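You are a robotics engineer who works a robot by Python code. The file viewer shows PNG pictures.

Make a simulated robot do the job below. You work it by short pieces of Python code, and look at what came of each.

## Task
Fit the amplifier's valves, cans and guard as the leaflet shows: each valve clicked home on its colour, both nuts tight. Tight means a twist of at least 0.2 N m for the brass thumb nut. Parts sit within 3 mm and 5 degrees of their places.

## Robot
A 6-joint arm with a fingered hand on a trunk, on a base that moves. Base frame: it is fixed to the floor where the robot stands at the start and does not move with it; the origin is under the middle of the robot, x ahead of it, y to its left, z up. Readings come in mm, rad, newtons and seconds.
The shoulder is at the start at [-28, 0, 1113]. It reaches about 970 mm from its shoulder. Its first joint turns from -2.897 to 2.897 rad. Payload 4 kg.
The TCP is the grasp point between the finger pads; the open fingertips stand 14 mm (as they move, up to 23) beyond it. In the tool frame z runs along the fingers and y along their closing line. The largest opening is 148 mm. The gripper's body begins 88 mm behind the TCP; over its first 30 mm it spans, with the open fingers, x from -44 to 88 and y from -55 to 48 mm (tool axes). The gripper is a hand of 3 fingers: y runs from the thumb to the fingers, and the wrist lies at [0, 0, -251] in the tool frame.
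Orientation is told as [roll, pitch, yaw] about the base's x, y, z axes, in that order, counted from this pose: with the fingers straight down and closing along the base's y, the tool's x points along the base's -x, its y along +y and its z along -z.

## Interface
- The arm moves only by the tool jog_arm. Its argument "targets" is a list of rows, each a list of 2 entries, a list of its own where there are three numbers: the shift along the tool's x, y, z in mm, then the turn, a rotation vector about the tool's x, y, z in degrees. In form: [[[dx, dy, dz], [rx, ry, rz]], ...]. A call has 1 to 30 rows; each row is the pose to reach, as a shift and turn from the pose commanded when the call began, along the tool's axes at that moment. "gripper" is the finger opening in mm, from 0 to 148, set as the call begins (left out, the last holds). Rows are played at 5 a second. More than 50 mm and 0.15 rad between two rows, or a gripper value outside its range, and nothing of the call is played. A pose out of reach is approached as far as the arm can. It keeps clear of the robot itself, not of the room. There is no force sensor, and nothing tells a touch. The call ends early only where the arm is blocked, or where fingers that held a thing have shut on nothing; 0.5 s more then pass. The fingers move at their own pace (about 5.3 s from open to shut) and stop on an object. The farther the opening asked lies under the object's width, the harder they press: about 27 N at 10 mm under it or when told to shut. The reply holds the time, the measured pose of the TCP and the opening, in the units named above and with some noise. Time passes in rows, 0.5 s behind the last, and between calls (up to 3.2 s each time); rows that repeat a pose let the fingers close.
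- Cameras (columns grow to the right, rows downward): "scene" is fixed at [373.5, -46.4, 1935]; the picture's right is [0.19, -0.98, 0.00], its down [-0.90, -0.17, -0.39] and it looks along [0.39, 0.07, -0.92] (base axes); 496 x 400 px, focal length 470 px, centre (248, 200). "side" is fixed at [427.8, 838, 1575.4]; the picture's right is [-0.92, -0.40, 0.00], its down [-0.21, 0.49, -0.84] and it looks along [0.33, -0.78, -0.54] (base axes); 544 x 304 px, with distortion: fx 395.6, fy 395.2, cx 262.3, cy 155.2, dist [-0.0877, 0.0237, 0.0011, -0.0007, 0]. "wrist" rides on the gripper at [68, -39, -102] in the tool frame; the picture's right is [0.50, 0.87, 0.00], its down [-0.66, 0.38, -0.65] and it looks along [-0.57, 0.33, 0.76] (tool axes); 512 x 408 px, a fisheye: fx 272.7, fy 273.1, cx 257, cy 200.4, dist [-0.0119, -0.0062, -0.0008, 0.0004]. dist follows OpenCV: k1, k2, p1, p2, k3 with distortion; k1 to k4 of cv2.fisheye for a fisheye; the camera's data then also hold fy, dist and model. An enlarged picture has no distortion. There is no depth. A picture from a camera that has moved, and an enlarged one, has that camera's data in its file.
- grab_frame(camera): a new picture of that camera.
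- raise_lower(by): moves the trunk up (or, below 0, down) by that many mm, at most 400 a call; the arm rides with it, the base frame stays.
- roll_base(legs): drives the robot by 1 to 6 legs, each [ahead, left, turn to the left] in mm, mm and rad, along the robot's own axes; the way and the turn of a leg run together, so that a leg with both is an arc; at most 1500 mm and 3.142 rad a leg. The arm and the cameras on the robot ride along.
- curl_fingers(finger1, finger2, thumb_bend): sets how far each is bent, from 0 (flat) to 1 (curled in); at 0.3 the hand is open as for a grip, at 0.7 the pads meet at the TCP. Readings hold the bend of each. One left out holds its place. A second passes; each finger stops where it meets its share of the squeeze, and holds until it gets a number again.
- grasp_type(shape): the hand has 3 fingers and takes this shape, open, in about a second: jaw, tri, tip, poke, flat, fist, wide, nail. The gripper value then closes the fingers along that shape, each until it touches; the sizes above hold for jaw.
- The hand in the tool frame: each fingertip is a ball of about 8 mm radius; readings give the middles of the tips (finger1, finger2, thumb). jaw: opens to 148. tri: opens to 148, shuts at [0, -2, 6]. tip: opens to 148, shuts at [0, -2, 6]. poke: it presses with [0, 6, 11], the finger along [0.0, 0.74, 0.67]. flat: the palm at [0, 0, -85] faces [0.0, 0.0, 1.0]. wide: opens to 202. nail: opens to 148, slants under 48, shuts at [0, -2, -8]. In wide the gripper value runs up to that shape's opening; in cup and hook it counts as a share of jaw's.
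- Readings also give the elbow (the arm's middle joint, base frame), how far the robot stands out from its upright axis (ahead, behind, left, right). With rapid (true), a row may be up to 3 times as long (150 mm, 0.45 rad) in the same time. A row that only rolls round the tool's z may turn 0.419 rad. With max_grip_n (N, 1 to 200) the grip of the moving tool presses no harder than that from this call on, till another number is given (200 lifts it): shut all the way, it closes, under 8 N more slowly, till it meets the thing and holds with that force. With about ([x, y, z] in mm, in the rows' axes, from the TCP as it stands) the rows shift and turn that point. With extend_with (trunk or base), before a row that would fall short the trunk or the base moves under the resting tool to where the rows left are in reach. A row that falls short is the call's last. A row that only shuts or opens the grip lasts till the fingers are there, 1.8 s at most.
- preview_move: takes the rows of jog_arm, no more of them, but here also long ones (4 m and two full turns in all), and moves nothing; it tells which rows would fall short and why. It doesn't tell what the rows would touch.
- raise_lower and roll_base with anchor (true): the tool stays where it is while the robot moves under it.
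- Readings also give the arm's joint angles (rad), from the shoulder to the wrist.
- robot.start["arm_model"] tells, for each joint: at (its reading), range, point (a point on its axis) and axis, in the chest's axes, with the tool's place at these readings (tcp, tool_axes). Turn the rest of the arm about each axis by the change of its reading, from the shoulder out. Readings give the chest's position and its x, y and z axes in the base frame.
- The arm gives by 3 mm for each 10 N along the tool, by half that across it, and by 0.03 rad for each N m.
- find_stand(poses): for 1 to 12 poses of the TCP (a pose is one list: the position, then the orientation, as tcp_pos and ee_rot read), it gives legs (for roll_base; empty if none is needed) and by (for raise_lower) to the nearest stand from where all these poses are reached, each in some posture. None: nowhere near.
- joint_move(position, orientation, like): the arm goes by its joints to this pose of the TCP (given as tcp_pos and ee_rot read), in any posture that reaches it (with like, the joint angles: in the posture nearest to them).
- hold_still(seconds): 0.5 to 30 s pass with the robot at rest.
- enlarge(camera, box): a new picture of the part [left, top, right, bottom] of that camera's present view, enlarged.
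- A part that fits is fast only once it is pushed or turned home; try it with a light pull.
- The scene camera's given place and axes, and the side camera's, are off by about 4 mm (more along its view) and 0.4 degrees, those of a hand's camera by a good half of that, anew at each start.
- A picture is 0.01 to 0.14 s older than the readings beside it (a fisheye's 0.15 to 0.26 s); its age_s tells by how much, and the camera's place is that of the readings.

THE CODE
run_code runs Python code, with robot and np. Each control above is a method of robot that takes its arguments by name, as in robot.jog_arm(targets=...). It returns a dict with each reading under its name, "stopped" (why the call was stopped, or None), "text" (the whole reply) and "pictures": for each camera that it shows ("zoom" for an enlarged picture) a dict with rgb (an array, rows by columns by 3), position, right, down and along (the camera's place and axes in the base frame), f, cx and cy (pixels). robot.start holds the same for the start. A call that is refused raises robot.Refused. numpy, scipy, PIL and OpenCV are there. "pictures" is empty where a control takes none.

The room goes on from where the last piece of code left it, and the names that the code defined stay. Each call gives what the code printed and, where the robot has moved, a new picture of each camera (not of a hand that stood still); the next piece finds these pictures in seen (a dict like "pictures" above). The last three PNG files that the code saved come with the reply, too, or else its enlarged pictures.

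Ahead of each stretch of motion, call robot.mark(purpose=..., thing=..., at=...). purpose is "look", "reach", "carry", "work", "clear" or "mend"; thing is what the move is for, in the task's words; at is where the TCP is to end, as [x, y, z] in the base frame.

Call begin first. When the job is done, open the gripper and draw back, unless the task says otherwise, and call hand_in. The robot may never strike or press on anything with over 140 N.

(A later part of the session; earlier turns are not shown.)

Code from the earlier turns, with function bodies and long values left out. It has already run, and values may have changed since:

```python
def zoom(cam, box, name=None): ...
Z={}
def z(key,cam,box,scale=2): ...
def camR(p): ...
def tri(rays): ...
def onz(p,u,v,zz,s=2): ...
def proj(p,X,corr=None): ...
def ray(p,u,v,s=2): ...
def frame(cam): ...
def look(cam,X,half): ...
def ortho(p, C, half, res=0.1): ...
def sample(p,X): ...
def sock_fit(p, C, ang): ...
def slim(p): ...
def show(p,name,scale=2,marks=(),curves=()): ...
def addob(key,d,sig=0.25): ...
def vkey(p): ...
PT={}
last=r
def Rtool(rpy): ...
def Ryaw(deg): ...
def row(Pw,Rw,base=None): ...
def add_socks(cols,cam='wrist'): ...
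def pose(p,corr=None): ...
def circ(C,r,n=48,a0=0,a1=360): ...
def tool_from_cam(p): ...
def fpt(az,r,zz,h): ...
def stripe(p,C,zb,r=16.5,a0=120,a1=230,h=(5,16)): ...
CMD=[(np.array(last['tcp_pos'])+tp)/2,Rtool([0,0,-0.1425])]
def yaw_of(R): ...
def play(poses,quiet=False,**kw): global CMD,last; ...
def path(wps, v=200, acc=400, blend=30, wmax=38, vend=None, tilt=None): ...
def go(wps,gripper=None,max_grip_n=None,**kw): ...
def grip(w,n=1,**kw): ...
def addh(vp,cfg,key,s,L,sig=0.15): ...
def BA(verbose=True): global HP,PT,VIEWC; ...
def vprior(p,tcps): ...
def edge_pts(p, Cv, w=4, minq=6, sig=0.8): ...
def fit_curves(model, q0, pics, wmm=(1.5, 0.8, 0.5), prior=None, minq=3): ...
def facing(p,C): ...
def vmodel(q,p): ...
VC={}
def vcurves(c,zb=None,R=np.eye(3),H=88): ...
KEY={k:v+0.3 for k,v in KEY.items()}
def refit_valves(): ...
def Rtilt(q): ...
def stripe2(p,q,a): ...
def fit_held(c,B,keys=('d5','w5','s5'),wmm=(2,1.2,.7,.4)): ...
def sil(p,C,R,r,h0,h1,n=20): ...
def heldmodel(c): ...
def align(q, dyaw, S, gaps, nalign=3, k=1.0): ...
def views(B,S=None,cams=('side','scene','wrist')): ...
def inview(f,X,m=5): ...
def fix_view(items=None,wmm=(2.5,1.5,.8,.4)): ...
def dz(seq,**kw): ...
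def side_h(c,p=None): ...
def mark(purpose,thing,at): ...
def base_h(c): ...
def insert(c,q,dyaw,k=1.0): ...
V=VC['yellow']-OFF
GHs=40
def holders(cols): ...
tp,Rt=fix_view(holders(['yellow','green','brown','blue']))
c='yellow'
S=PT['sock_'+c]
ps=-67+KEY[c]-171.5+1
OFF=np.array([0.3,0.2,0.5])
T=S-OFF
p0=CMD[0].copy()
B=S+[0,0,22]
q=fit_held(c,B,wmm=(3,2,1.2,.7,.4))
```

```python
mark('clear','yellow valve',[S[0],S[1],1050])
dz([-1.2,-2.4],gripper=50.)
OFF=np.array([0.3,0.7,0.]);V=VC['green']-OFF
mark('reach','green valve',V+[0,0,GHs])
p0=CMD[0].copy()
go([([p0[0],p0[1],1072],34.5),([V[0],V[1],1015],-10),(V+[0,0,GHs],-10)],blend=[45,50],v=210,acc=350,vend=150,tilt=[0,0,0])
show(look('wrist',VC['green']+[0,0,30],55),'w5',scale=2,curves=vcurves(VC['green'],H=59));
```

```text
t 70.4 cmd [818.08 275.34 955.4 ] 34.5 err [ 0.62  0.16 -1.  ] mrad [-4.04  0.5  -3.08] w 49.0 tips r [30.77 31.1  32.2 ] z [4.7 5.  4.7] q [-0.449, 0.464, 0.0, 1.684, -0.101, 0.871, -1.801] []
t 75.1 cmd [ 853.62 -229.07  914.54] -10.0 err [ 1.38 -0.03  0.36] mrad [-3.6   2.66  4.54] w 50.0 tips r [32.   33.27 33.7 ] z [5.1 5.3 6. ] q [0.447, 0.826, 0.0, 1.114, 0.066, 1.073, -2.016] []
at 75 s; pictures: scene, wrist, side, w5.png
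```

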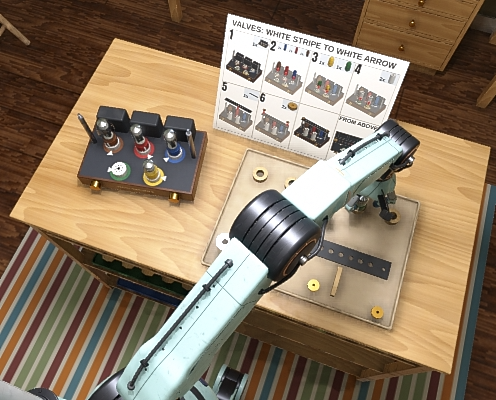

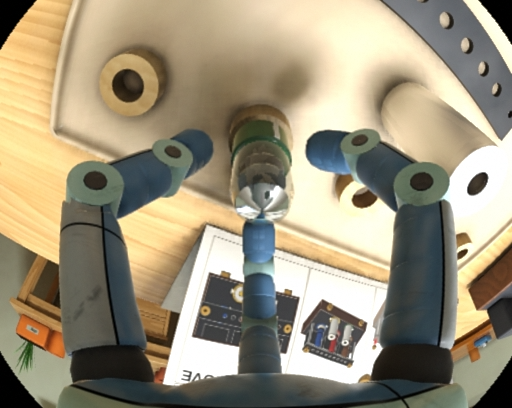

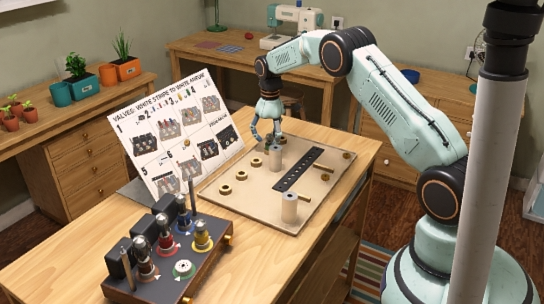

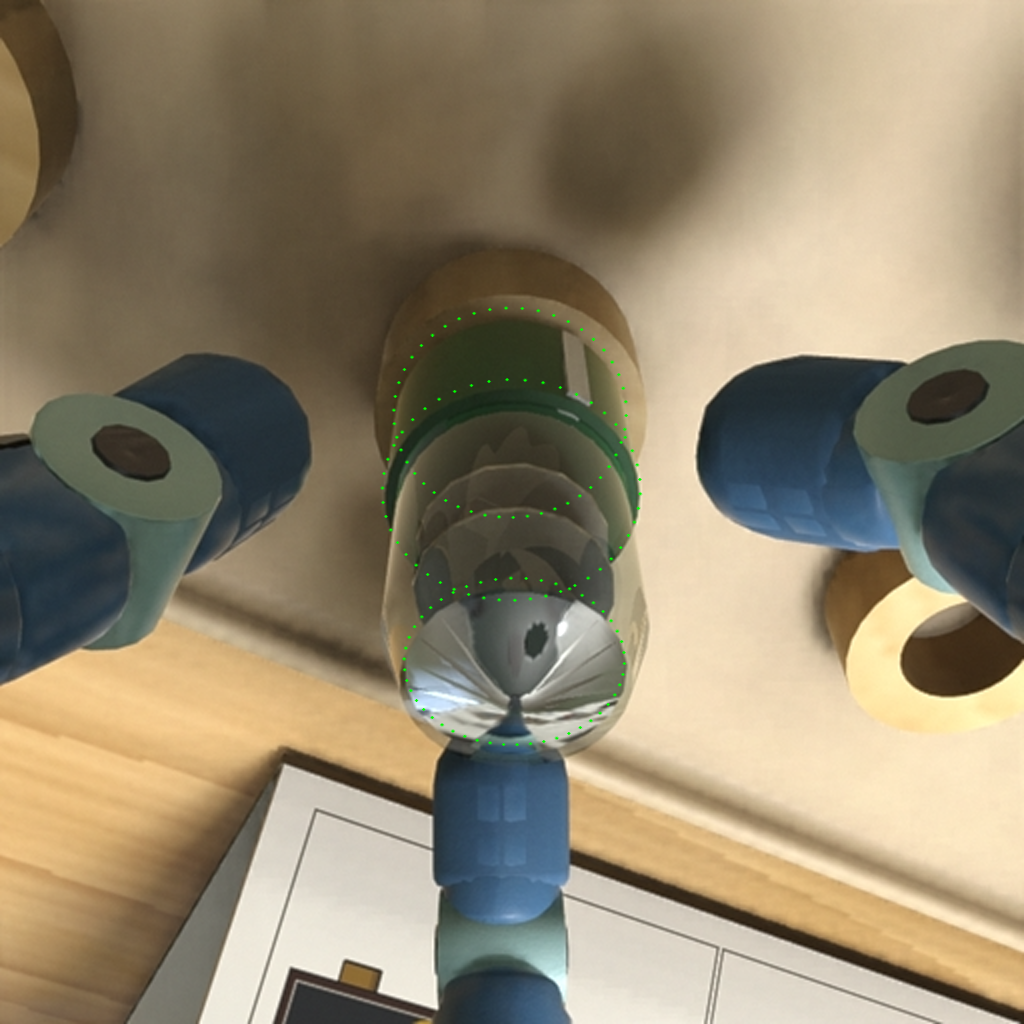

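```python
grip(19)
assert last['width']>24
c='green';S=PT['sock_'+c];ps=-10+KEY[c]-171.5+1.3;OFF=np.array([0.6,0.2,0.5]);T=S-OFF
mark('carry','green valve',S+[0,0,GHs-2])
p0=CMD[0].copy()
go([(p0+[0,0,110],-10),([826,130,1068],-55),([T[0],T[1],1068],ps),(T+[0,0,GHs+20],ps)],blend=[55,70,48],v=200,acc=300,vend=130)
B=S+[0,0,22];fix_view();views(B);q=fit_held(c,B,wmm=(3,2,1.2,.7,.4))
```

```text
t 76.3 cmd [ 853.62 -229.07  914.54] -10.0 err [ 1.38 -0.13  0.56] mrad [-3.94  0.69  4.53] w 23.5 tips r [20.42 20.34 18.3 ] z [6.5 5.8 5.9] q [0.447, 0.826, 0.0, 1.115, 0.066, 1.072, -2.016] []
Traceback (most recent call last):
  File "code48", line 3, in <module>
    assert last['width']>24
           ^^^^^^^^^^^^^^^^
AssertionError
at 76 s; pictures: scene, wrist, side
```

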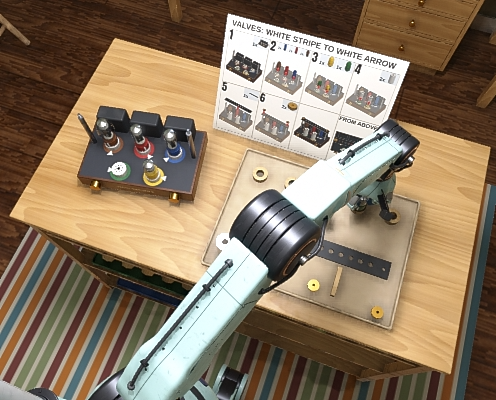

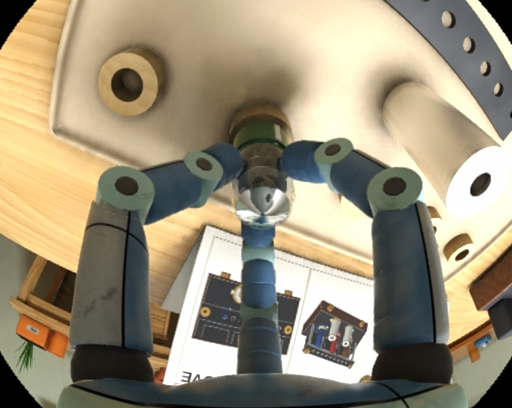

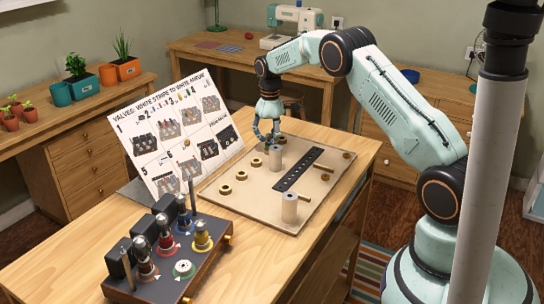

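```python
grip(14);print(last['bend'])
show(look('wrist',VC['green']+[0,0,30],55),'w5',scale=2);
```

```text
t 76.8 cmd [ 853.62 -229.07  914.54] -10.0 err [ 1.28 -0.23  0.56] mrad [-3.6   2.66  4.54] w 23.6 tips r [19.28 20.44 18.  ] z [5.7 5.  4.7] q [0.447, 0.826, 0.0, 1.115, 0.066, 1.072, -2.016] []
[0.64, 0.63, 0.64]
at 77 s; pictures: scene, wrist, side, w5.png
```

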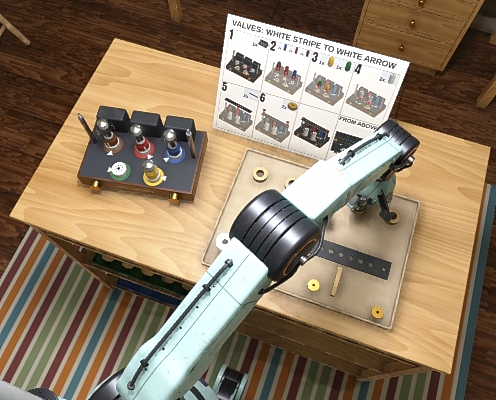

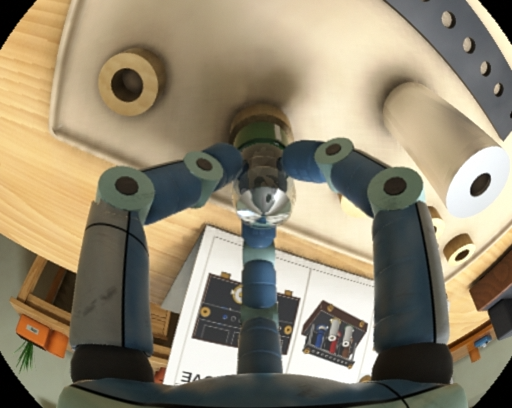

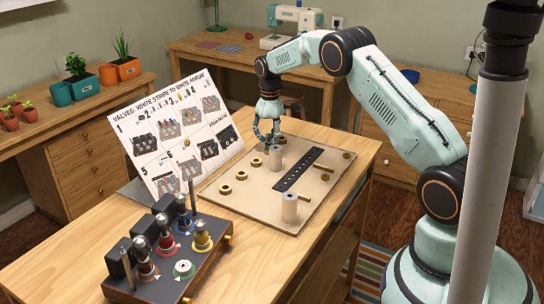

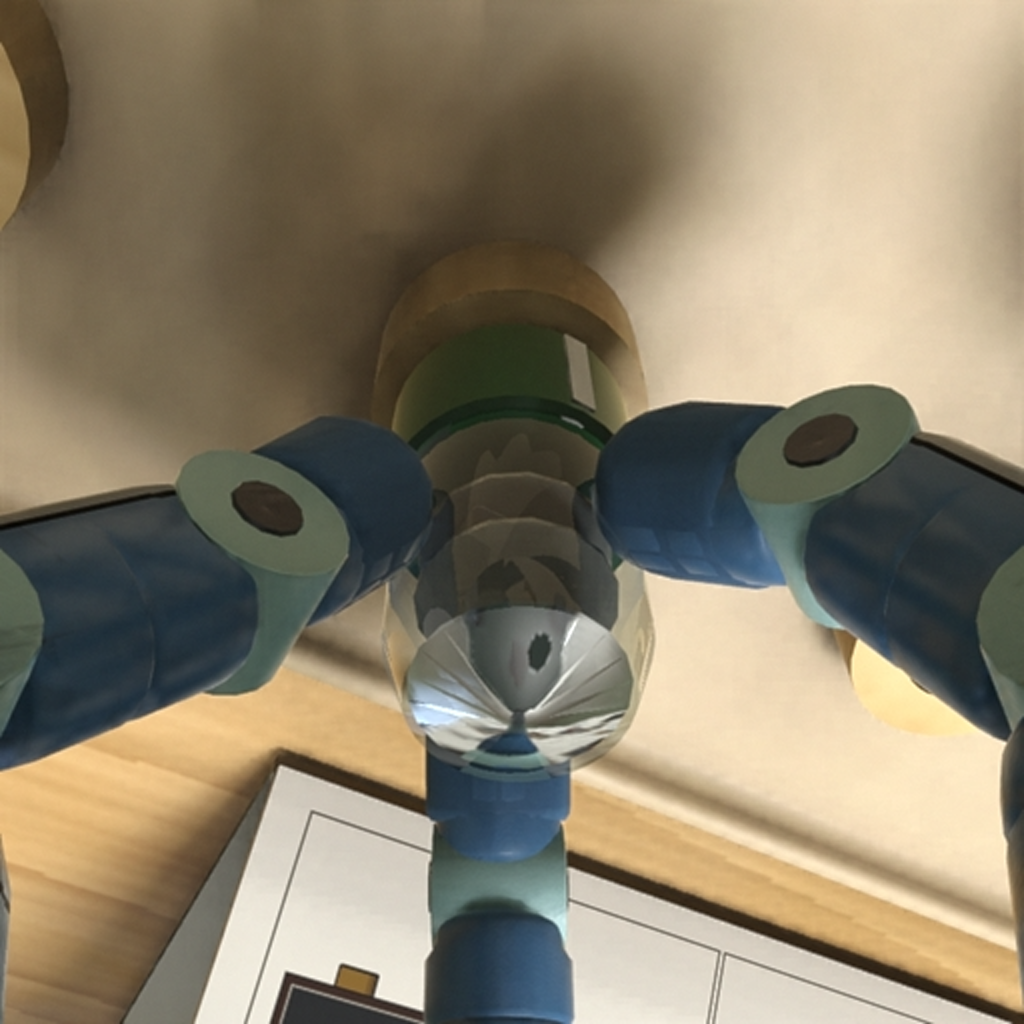

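```python
c='green';S=PT['sock_'+c];ps=-10+KEY[c]-171.5+1.3;OFF=np.array([0.6,0.2,0.5]);T=S-OFF
mark('carry','green valve',S+[0,0,GHs-2])
p0=CMD[0].copy()
go([(p0+[0,0,110],-10),([826,130,1068],-55),([T[0],T[1],1068],ps),(T+[0,0,GHs+20],ps)],blend=[55,70,48],v=200,acc=300,vend=130)
B=S+[0,0,22];fix_view();views(B);q=fit_held(c,B,wmm=(3,2,1.2,.7,.4))
```

```text
t 82.1 cmd [815.44 360.43 977.55] -88.7 err [ 2.26 -0.43 -0.85] mrad [-2.95 -2.07  2.11] w 24.0 tips r [20.14 20.44 18.  ] z [5.1 5.  4.7] q [-0.597, 0.506, 0.0, 1.552, -0.103, 0.967, 0.483] []
view corr [-0.77  0.41 -1.24 -0.04  1.11  0.03] res 0.04 200 hand-cmd [ 1.21 -0.27  1.37] [-4.11 -1.22  2.16]
base-socket [ 3.05 -1.48 21.37] tilt mrad [-10.71   6.93] tip [ 2.95 -1.63  7.37] res 0.1 255 stripe [array([93.1, 11.8]), array([93.1, 12.2]), array([108.2,  16. ])] key 91.5
at 82 s; pictures: scene, wrist, side, d5.png, w5.png, s5.png
```

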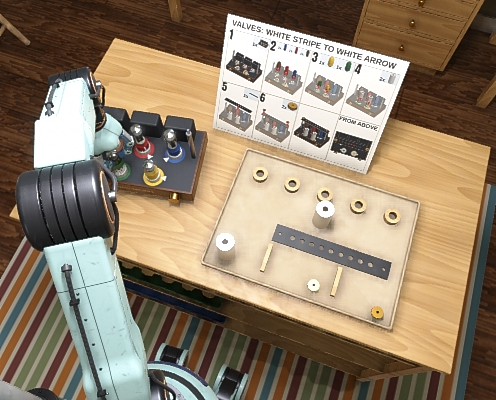

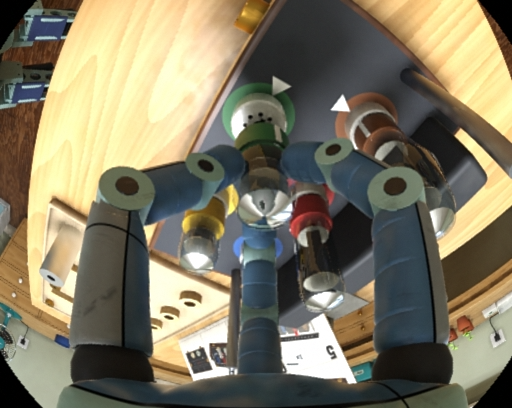

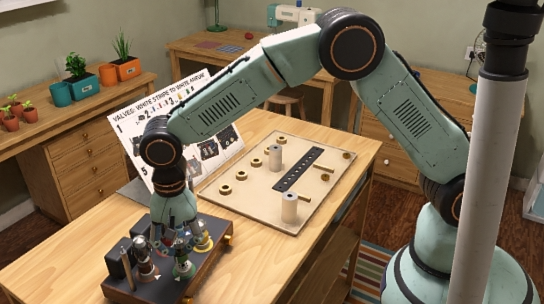

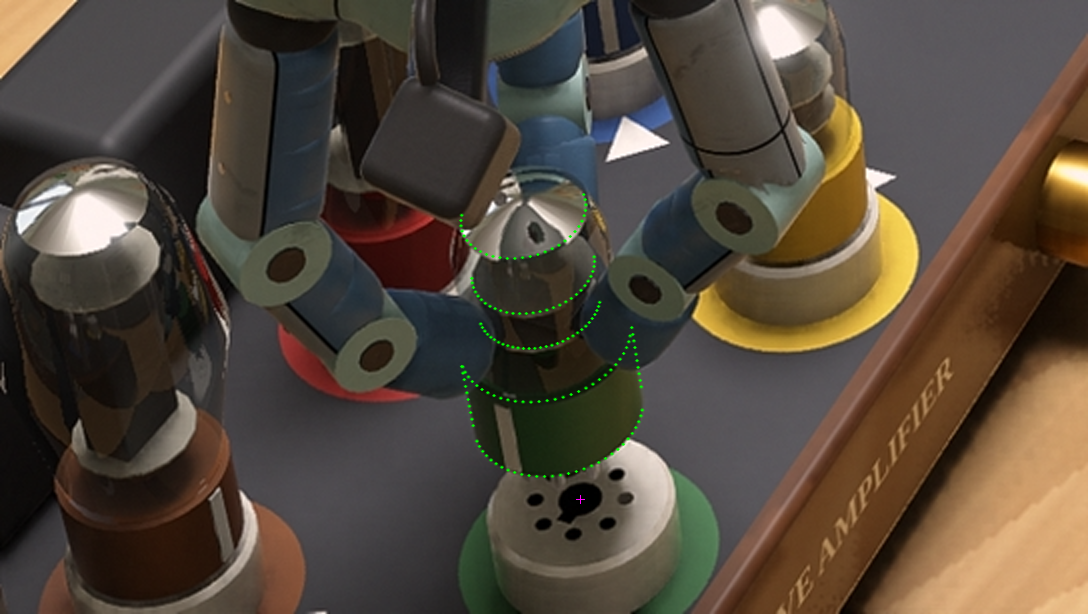

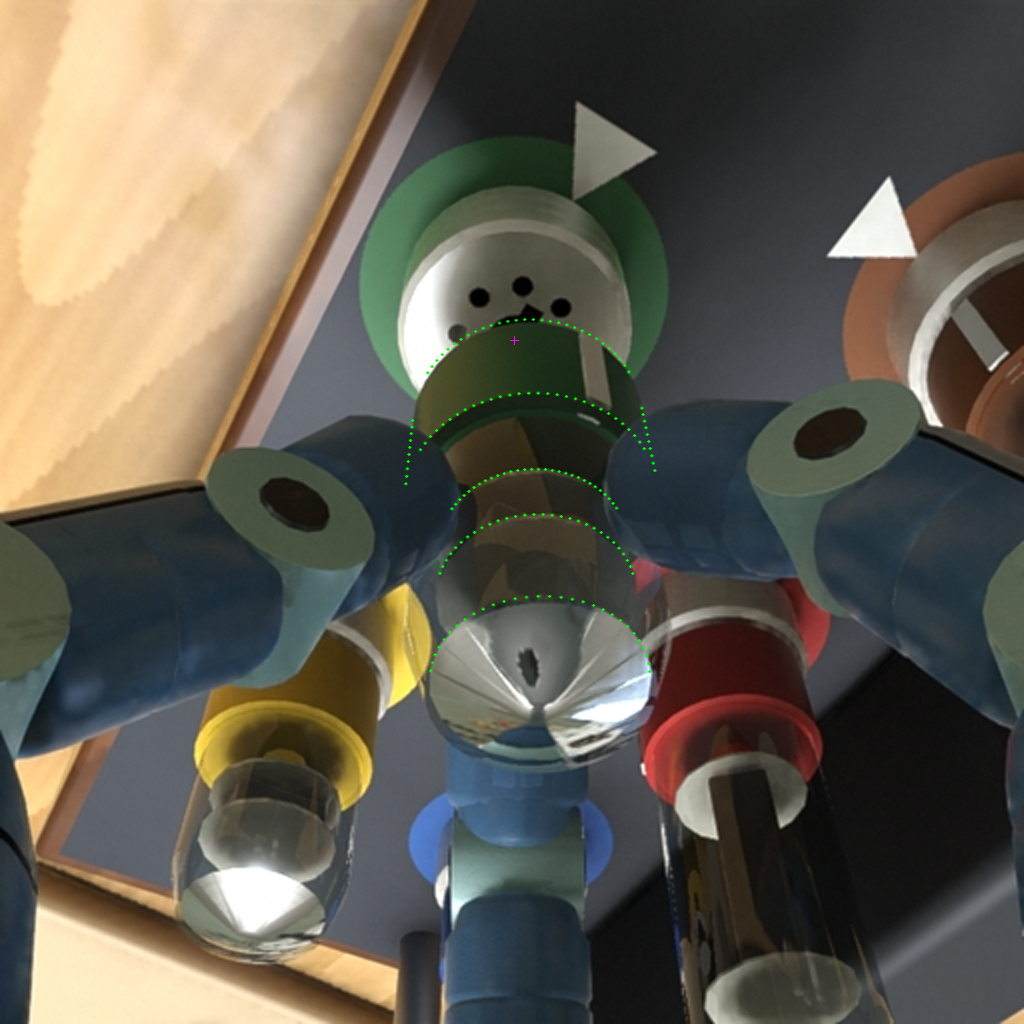

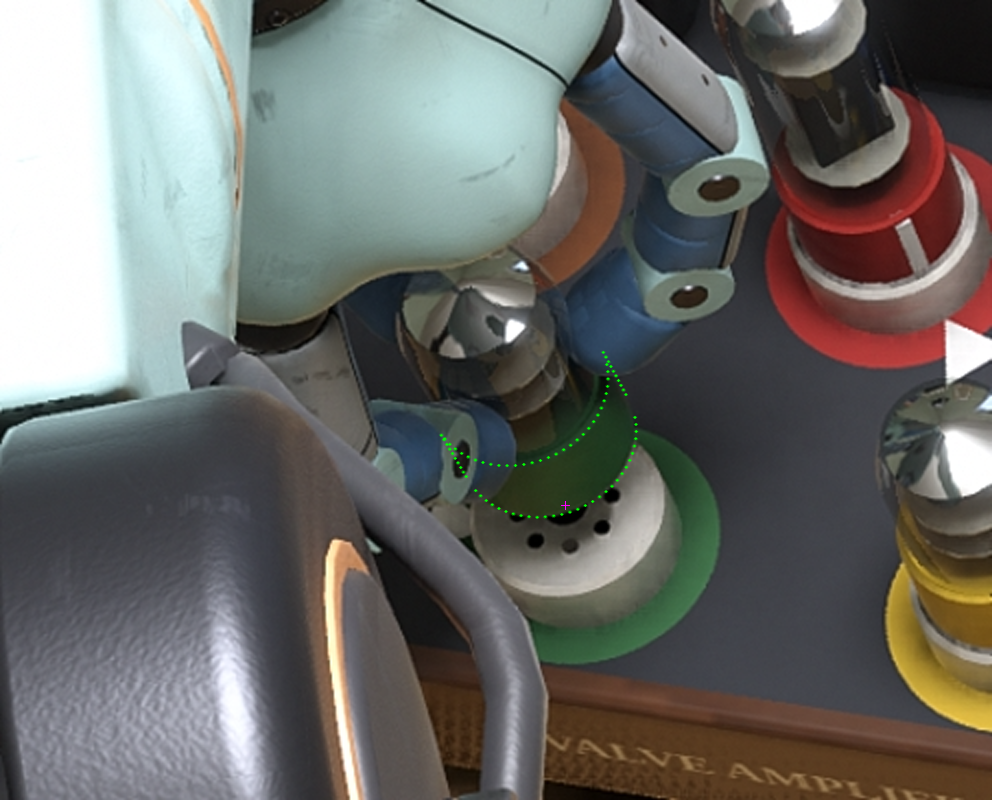

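```python
play(align(q,-1.6,S,[20,18.5,17],k=0.7))
fix_view();views(S+[0,0,17]);q=fit_held(c,S+[0,0,17],wmm=(2.5,1.2,.7,.4))
if np.hypot(*(q[:2]-S[:2]))<1.3:
    a=stripe2(Z['w5'],q,KEY[c])[0]
    insert(c,q,float(np.clip(KEY[c]-a,-1.5,1.5)),k=0.7)
```

```text
t 83.1 cmd [812.24 361.73 973.17] -90.3 err [ 1.26  0.47 -0.07] mrad [-3.38  0.04 -0.99] w 24.0 tips r [20.14 20.44 18.  ] z [5.1 5.  4.7] q [-0.6, 0.503, 0.0, 1.573, -0.099, 0.942, 0.515] []
view corr [-0.96 -1.3   0.65 -0.89  5.2  -2.3 ] res 0.04 197 hand-cmd [ 0.68  0.53 -0.3 ] [-2.9  -4.18  5.07]
base-socket [-0.29  0.9  16.34] tilt mrad [-15.   -12.62] tip [-0.11  0.69  2.34] res 0.1 289 stripe [array([92. , 11.5]), array([92., 12.]), array([107.5,  17.5])] key 91.5
t 84.6 cmd [812.78 360.72 961.87] -90.8 err [ 0.92 -0.32  0.13] mrad [ 3.18  1.09 -0.13] w 24.0 tips r [20.14 20.44 18.  ] z [5.1 5.  4.7] q [-0.588, 0.517, 0.0, 1.583, -0.075, 0.92, 0.499] []
view corr [ 0.69  0.38 -0.73 -1.72 -1.56  0.2 ] res 0.05 217 hand-cmd [ 0.47 -0.16  1.33] [0.81 1.35 0.75]
base-socket [ 0.   -0.49  6.02] tilt mrad [ 4.3  -3.42] tip [ 0.05 -0.43 -7.98] res 0.13 286 stripe [array([91. , 11.5]), array([90.4, 12.2]), array([107. ,  49.8])] key 91.5
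t 86.2 cmd [812.78 360.72 947.84] -90.8 err [-0.18  0.88  9.56] mrad [ 3.09 -4.91 -0.24] w 25.0 tips r [20.14 20.44 15.4 ] z [5.1 5.  5.2] q [-0.588, 0.525, 0.0, 1.588, -0.079, 0.901, 0.504] []
view corr [ 0.57 -0.45  1.49 -0.93 -0.16  0.09] res 0.05 233 hand-cmd [0.46 0.42 8.2 ] [ 2.84 -5.74 -0.34]
t 87.0 cmd [812.78 360.72 958.84] -90.8 err [ 1.12  0.68 -2.74] mrad [ 2.15 -0.9   0.84] w 25.9 tips r [20.14 20.44 16.01] z [5.1 5.  4.2] q [-0.588, 0.522, 0.0, 1.588, -0.079, 0.908, 0.503] []
pressed [ 0.27  0.01  0.05  0.27 -0.02  0.04] pulled [0.29 0.01 0.1  0.27 0.02 0.05]
view corr [ 0.12 -0.63  0.44 -2.35  0.57  0.63] res 0.04 219 hand-cmd [ 0.47  0.48 -2.21] [ 0.37 -0.95 -0.98]
at 87 s; pictures: scene, wrist, side, w5.png, s5.png, cmp.png
```

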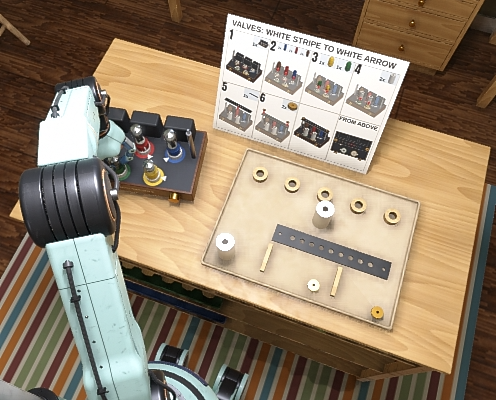

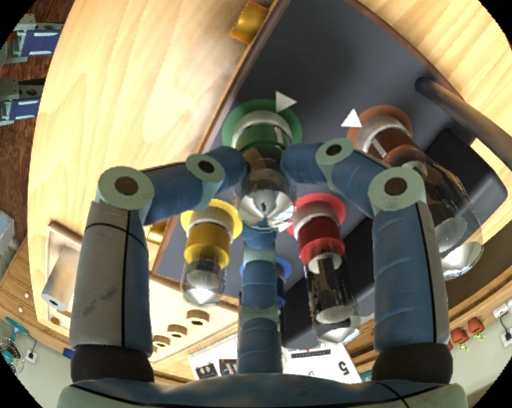

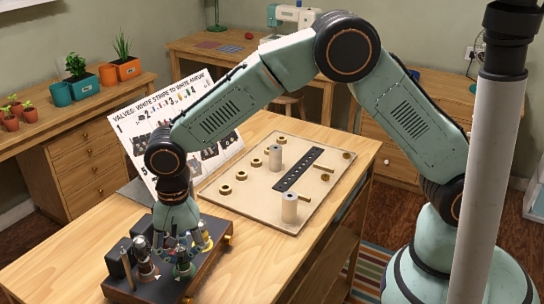

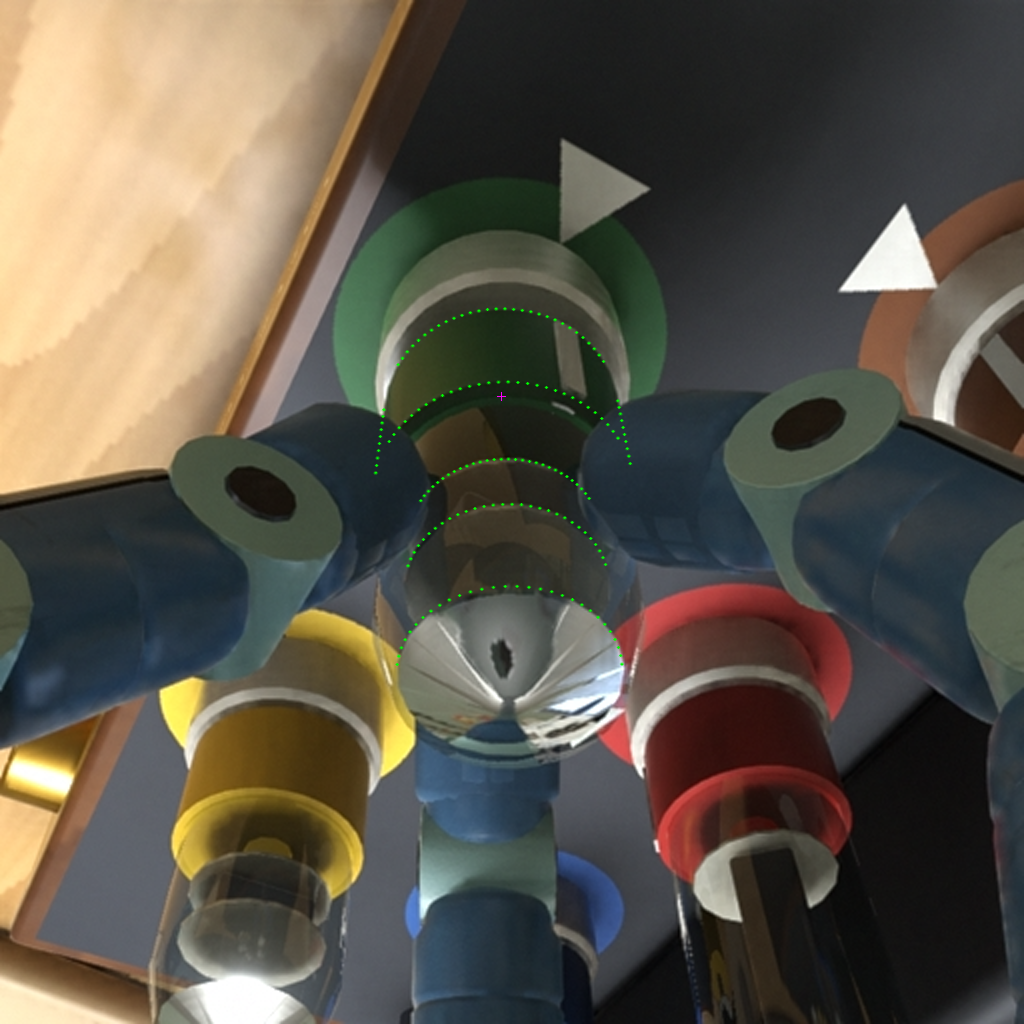

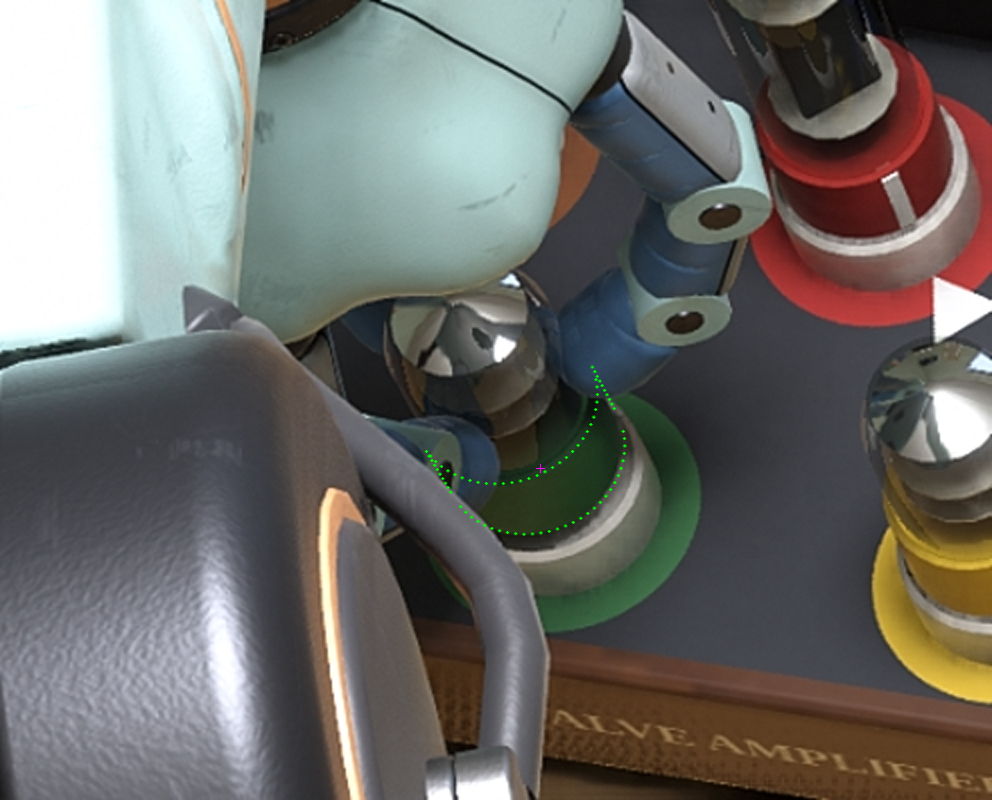

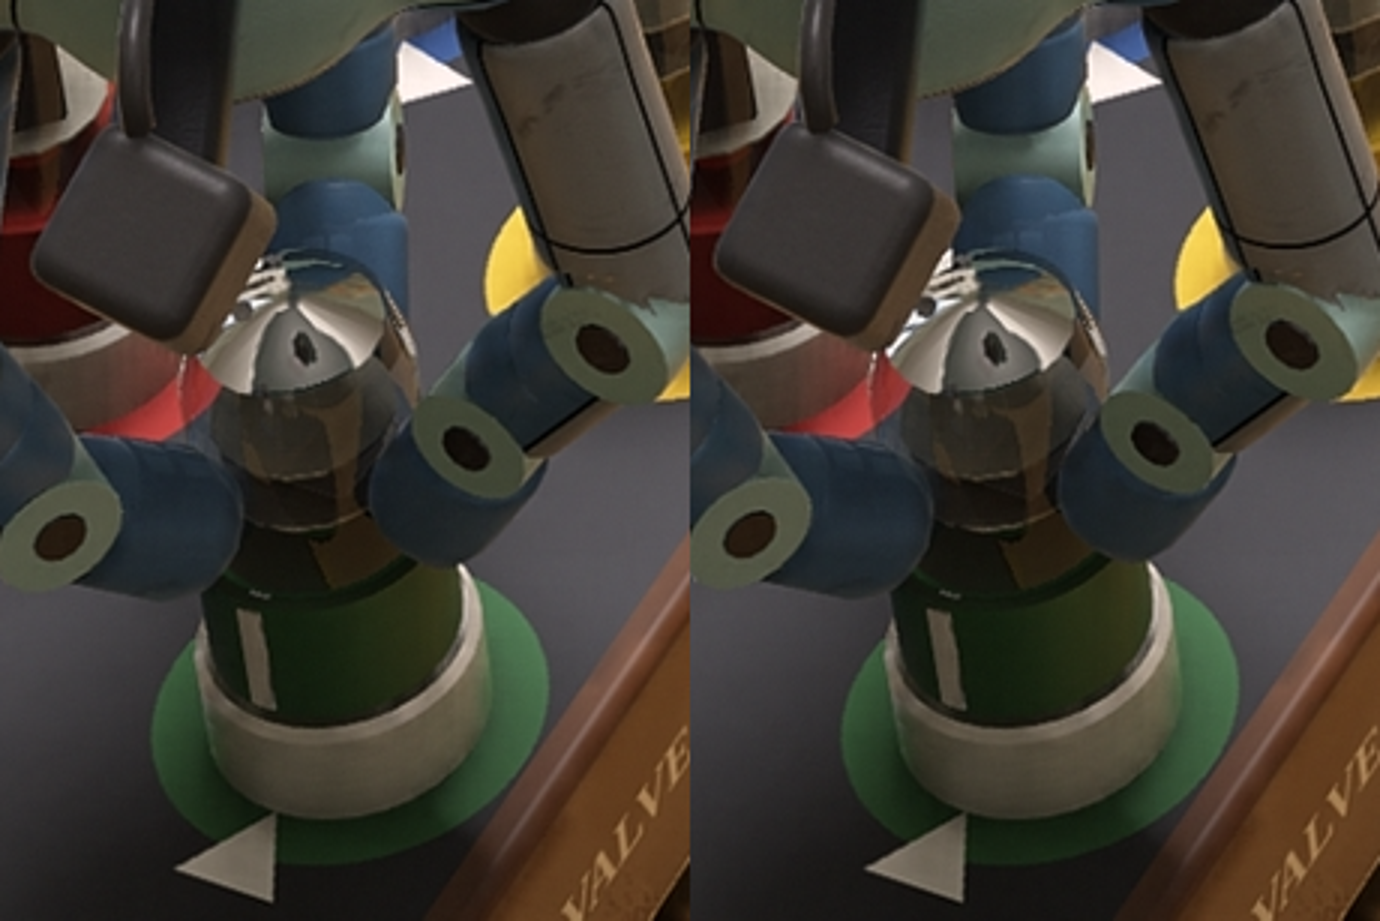

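```python
CAN={}
for n in ('can1','can2'):
    C=PT[n];ps=[look('side',C-[0,0,40],55),look('scene',C-[0,0,40],70)]
    def m(q,p):
        B=np.array([q[0],q[1],q[2]]);a=facing(p,B)
        return [circ(B,q[4],30,a-75,a+75),circ([q[0],q[1],q[3]],q[4],60),circ([q[0],q[1],q[3]],q[5],30)]+sil(p,B,np.eye(3),q[4],5,74)
    q,e,k=fit_curves(m,[C[0],C[1],859.6,C[2],21,7],ps);CAN[n]=q;print(n,q,e,k)
mark('clear','green valve',[S[0],S[1],1040])
dz([-1.3,-2.6],gripper=58.)
OFF=np.array([0.5,0.4,0.]);GHc=66;V=CAN['can1'][:3]-OFF
mark('reach','can',V+[0,0,GHc])
p0=CMD[0].copy()
go([([p0[0],p0[1],1055],-90.8),([V[0],V[1],1015],-90),(V+[0,0,GHc],-90)],blend=[40,50],v=190,acc=350,vend=150,tilt=[0,0,0])
def canitems(n): return [(np.r_[CAN[n][:2],CAN[n][3]],CAN[n][4],179),(CAN[n][:3],CAN[n][4],55)]
tp,Rt=fix_view(canitems('can1'));print(tp-CAN['can1'][:3])
show(look('wrist',CAN['can1'][:3]+[0,0,50],55),'w5',scale=2,curves=[circ(a,b) for a,b,_ in canitems('can1')]);
```

```text
can1 [678.18  64.99 858.69 938.47  20.53   6.82] 0.08355064981413103 314
can2 [ 799.76 -143.86  858.67  938.6    20.53    6.85] 0.08628469925243665 305
t 87.9 cmd [812.78 360.72 956.24] -90.8 err [-0.28 -0.12 -1.14] mrad [ 1.22  4.11 -0.07] w 52.0 tips r [33.12 33.82 32.  ] z [5.8 5.  5.1] q [-0.588, 0.527, 0.0, 1.587, -0.075, 0.908, 0.501] []
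t 91.8 cmd [677.68  64.59 924.69] -90.0 err [ 1.62 -0.39  1.31] mrad [ 4.   -2.01 -4.21] w 59.6 tips r [37.29 37.24 36.5 ] z [5.4 4.8 6. ] q [0.03, 0.201, 0.0, 2.258, 0.017, 0.539, -0.183] []
view corr [-0.39  0.03 -1.39 -1.36 -0.97 -0.17] res 0.03 126 hand-cmd [0.66 0.75 2.61] [ 3.76 -2.5  -4.02]
[ 0.16  0.35 68.61]
at 92 s; pictures: scene, wrist, side, w5.png
```

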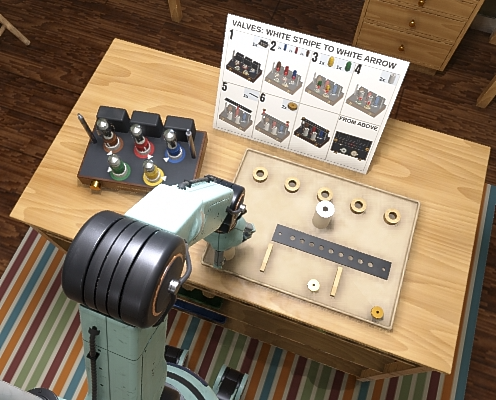

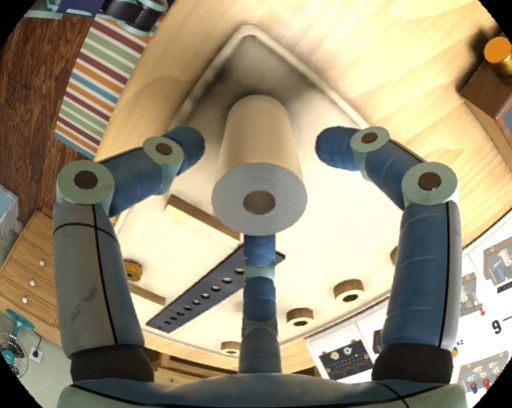

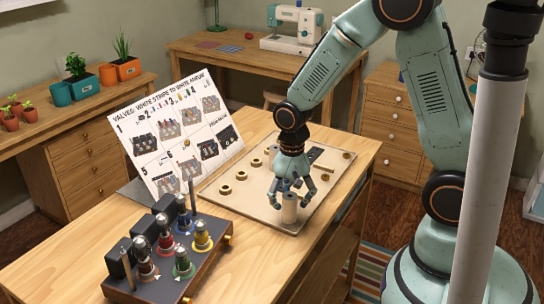

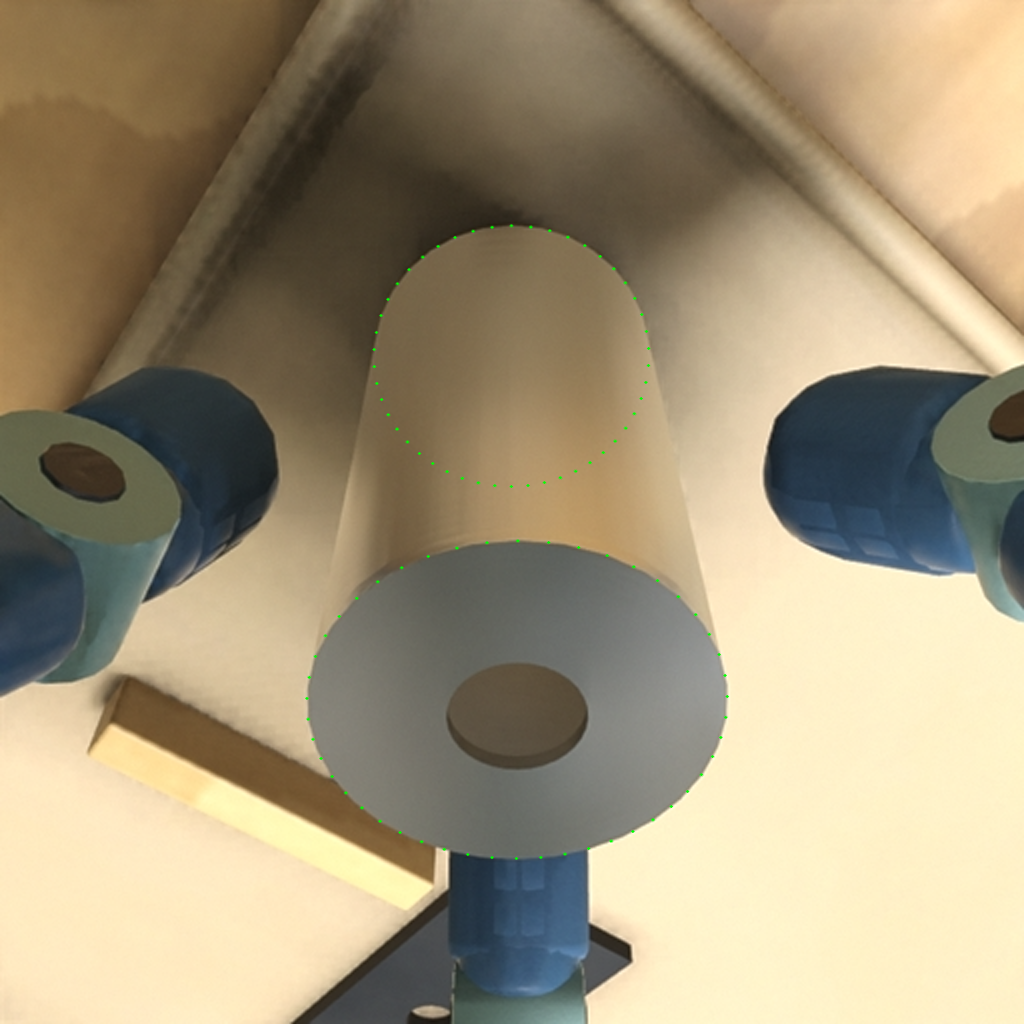

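```python
grip(28)
assert last['width']>32
c='green';S=PT['sock_'+c];D=S+[0,0,-15.3];OFF=np.array([0.9,0.,0.8]);T=D-OFF
mark('carry','can',D+[0,0,GHc])
p0=CMD[0].copy()
go([(p0+[0,0,100],-90),([785,290,1085],-90),([T[0],T[1],1085],-90),(T+[0,0,GHc+80],-90)],blend=[70,35,28],v=180,acc=300,vend=130)
def canmodel(q,p):
    C=np.array(q[:3]);R=Rtilt(q);a=facing(p,C);hf=60 if p['cam']=='wrist' else 80
    return [C+circ([0,0,0],20.5,30,a-hf,a+hf)@R.T,C+circ([0,0,79.9],20.5,60)@R.T,C+circ([0,0,79.9],6.85,30)@R.T]+sil(p,C,R,20.5,3,76)
def fit_can(c,B,wmm=(3,2,1.2,.7,.4)):
    D=PT['sock_'+c]+[0,0,-15.3];views(B[:3]+[0,0,5]);keys=('d5','w5','s5')
    q,e,n=fit_curves(canmodel,np.r_[B,0,0] if len(B)==3 else B,[Z[k] for k in keys],wmm=wmm,minq=2)
    print('bottom-seat',q[:3]-D,'tilt',q[3:],round(e,2),n)
    for k in keys: show(Z[k],k,curves=canmodel(q,Z[k]))
    return q
fix_view();q=fit_can(c,D+[0,0,80])
```

```text
t 93.1 cmd [677.68  64.59 924.69] -90.0 err [ 1.52 -0.39  1.41] mrad [ 4.   -2.01 -4.21] w 38.5 tips r [25.4  26.52 23.7 ] z [4.8 5.  4.7] q [0.03, 0.199, 0.0, 2.258, 0.017, 0.538, -0.183] []
t 97.1 cmd [ 815.14  360.63 1047.95] -90.0 err [-0.44 -0.23  0.05] mrad [ 0.   2.  -3.2] w 38.5 tips r [25.4  26.52 24.1 ] z [4.8 5.  4.7] q [-0.609, 0.428, 0.0, 1.47, -0.091, 1.129, 0.504] []
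view corr [ 0.92 -0.57  0.2  -0.05  0.19  0.12] res 0.04 141 hand-cmd [ 0.24  0.88 -0.33] [-1.63  2.96 -3.67]
bottom-seat [-0.    0.08 79.7 ] tilt [-5.48  7.42] 0.08 396
at 97 s; pictures: scene, wrist, side, d5.png, w5.png, s5.png
```

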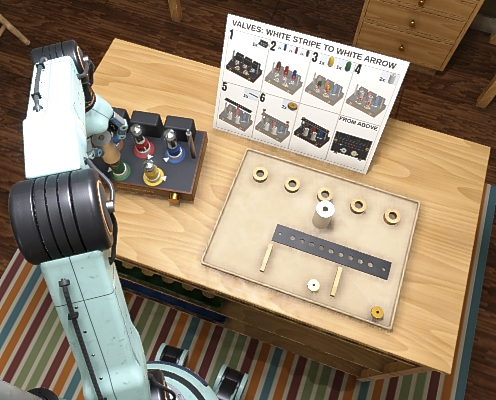

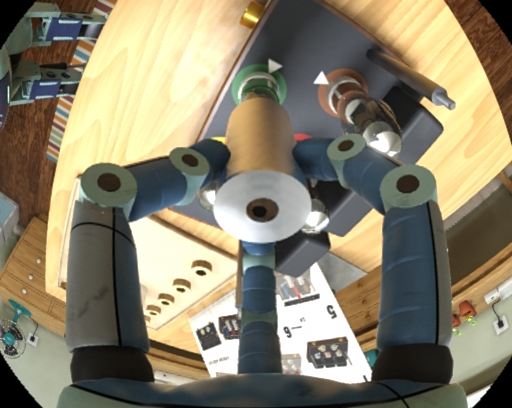

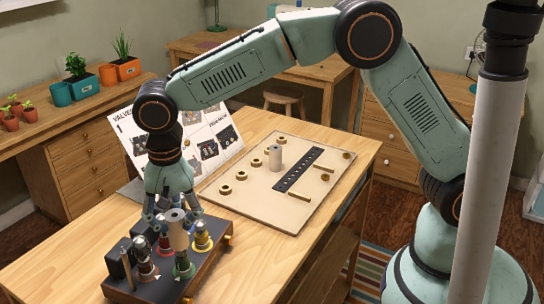

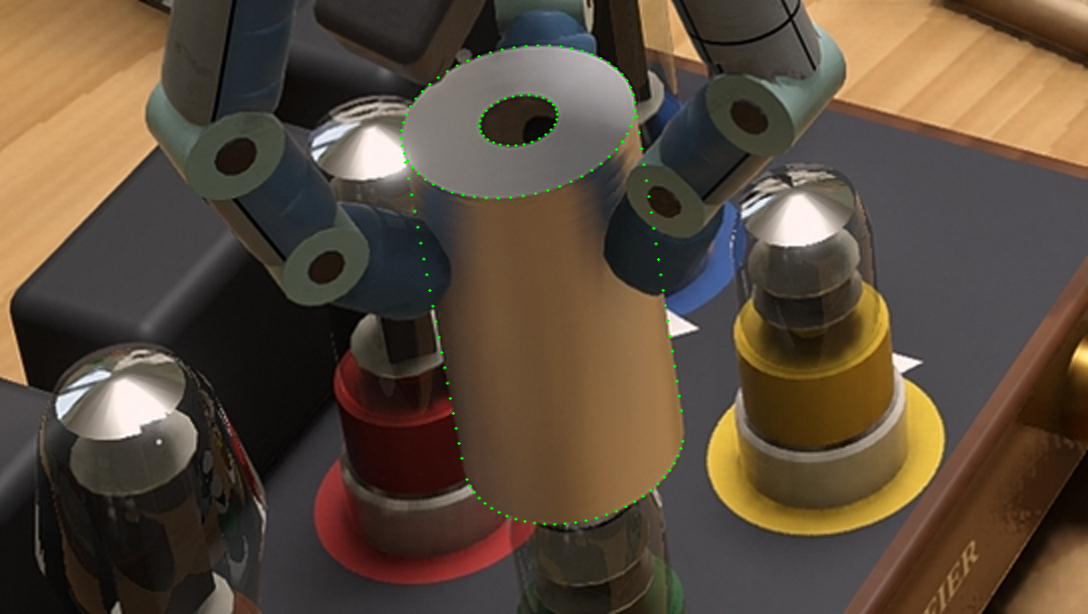

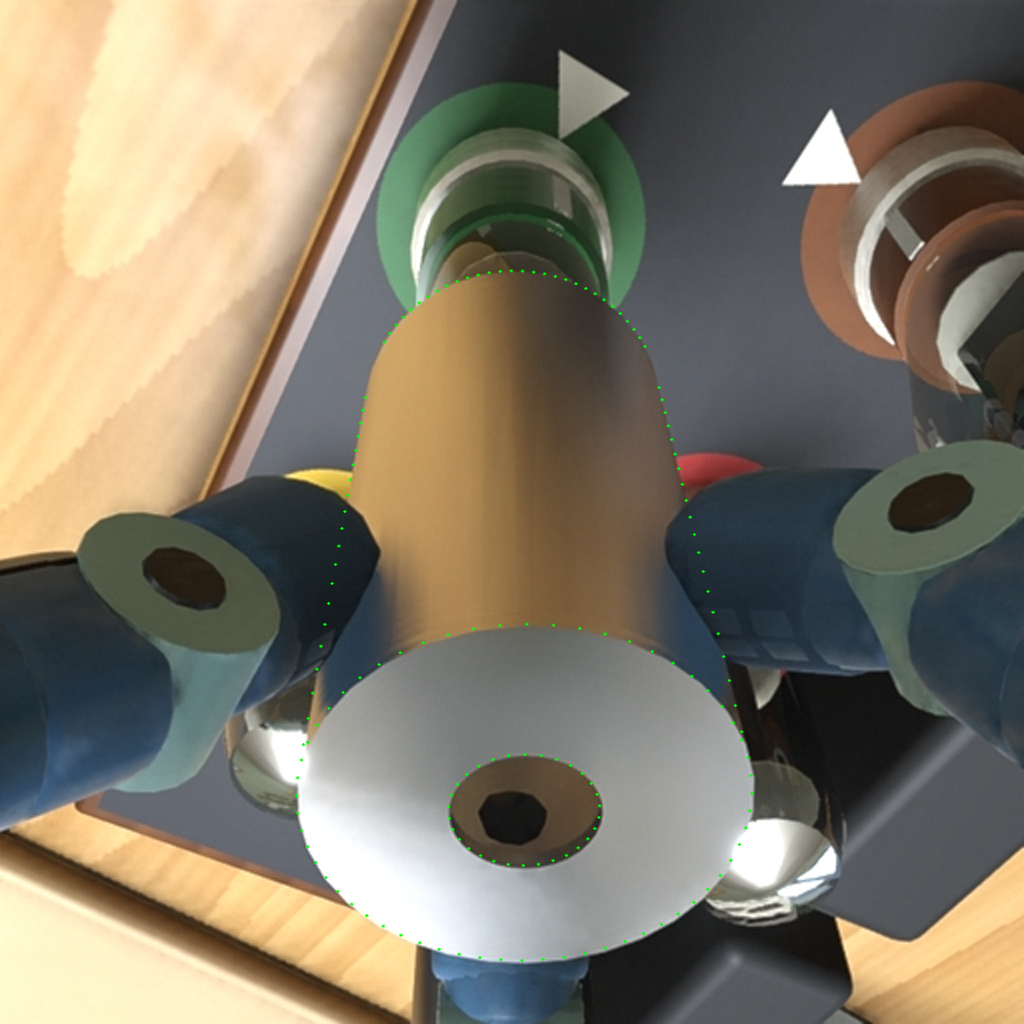

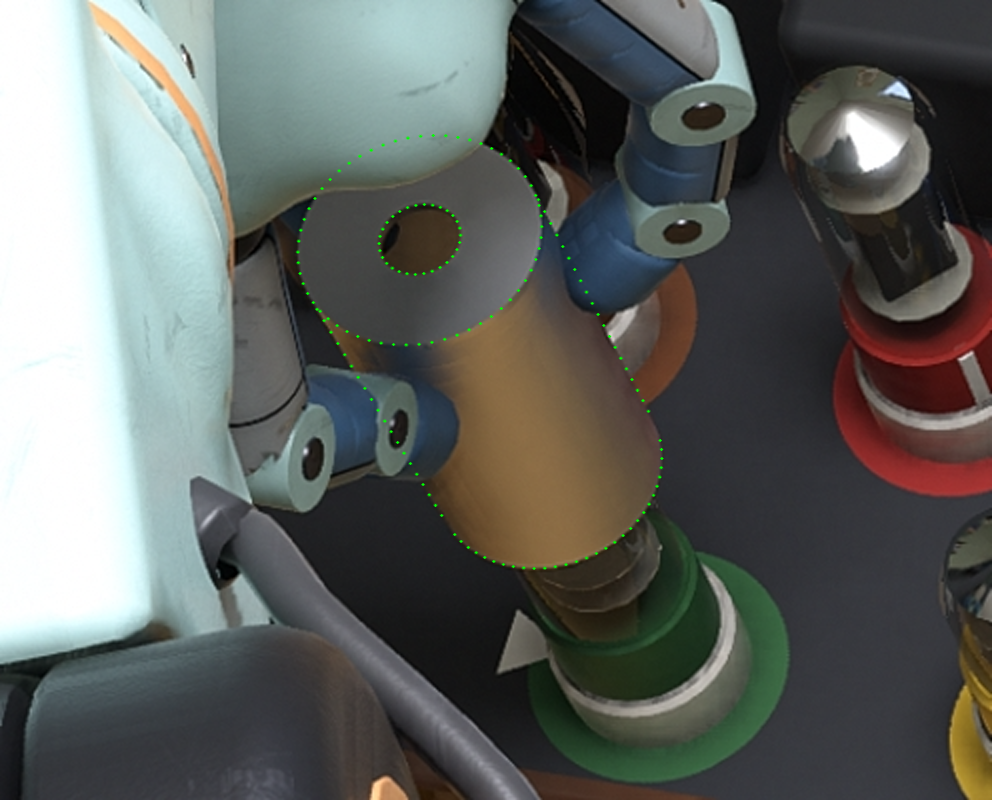

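```python
play(align(q,0,D,[77,71,62,52,42,33,26,21.5,19.5]))
fix_view();q=fit_can(c,D+[0,0,19.5])
```

```text
t 99.4 cmd [814.66 360.2  987.74] -90.0 err [-0.96  0.9  -2.14] mrad [-2.48  0.43 -5.22] w 38.5 tips r [24.27 26.52 23.6 ] z [5.2 5.  4.3] q [-0.6, 0.487, 0.0, 1.557, -0.101, 0.974, 0.511] []
view corr [ 1.    0.47  1.48  0.04 -0.02  0.11] res 0.04 147 hand-cmd [ 0.71  0.23 -1.31] [-4.76 -0.22 -3.03]
bottom-seat [ 0.69 -0.9  18.92] tilt [-4.56 -1.03] 0.09 407
at 99 s; pictures: scene, wrist, side, d5.png, w5.png, s5.png
```

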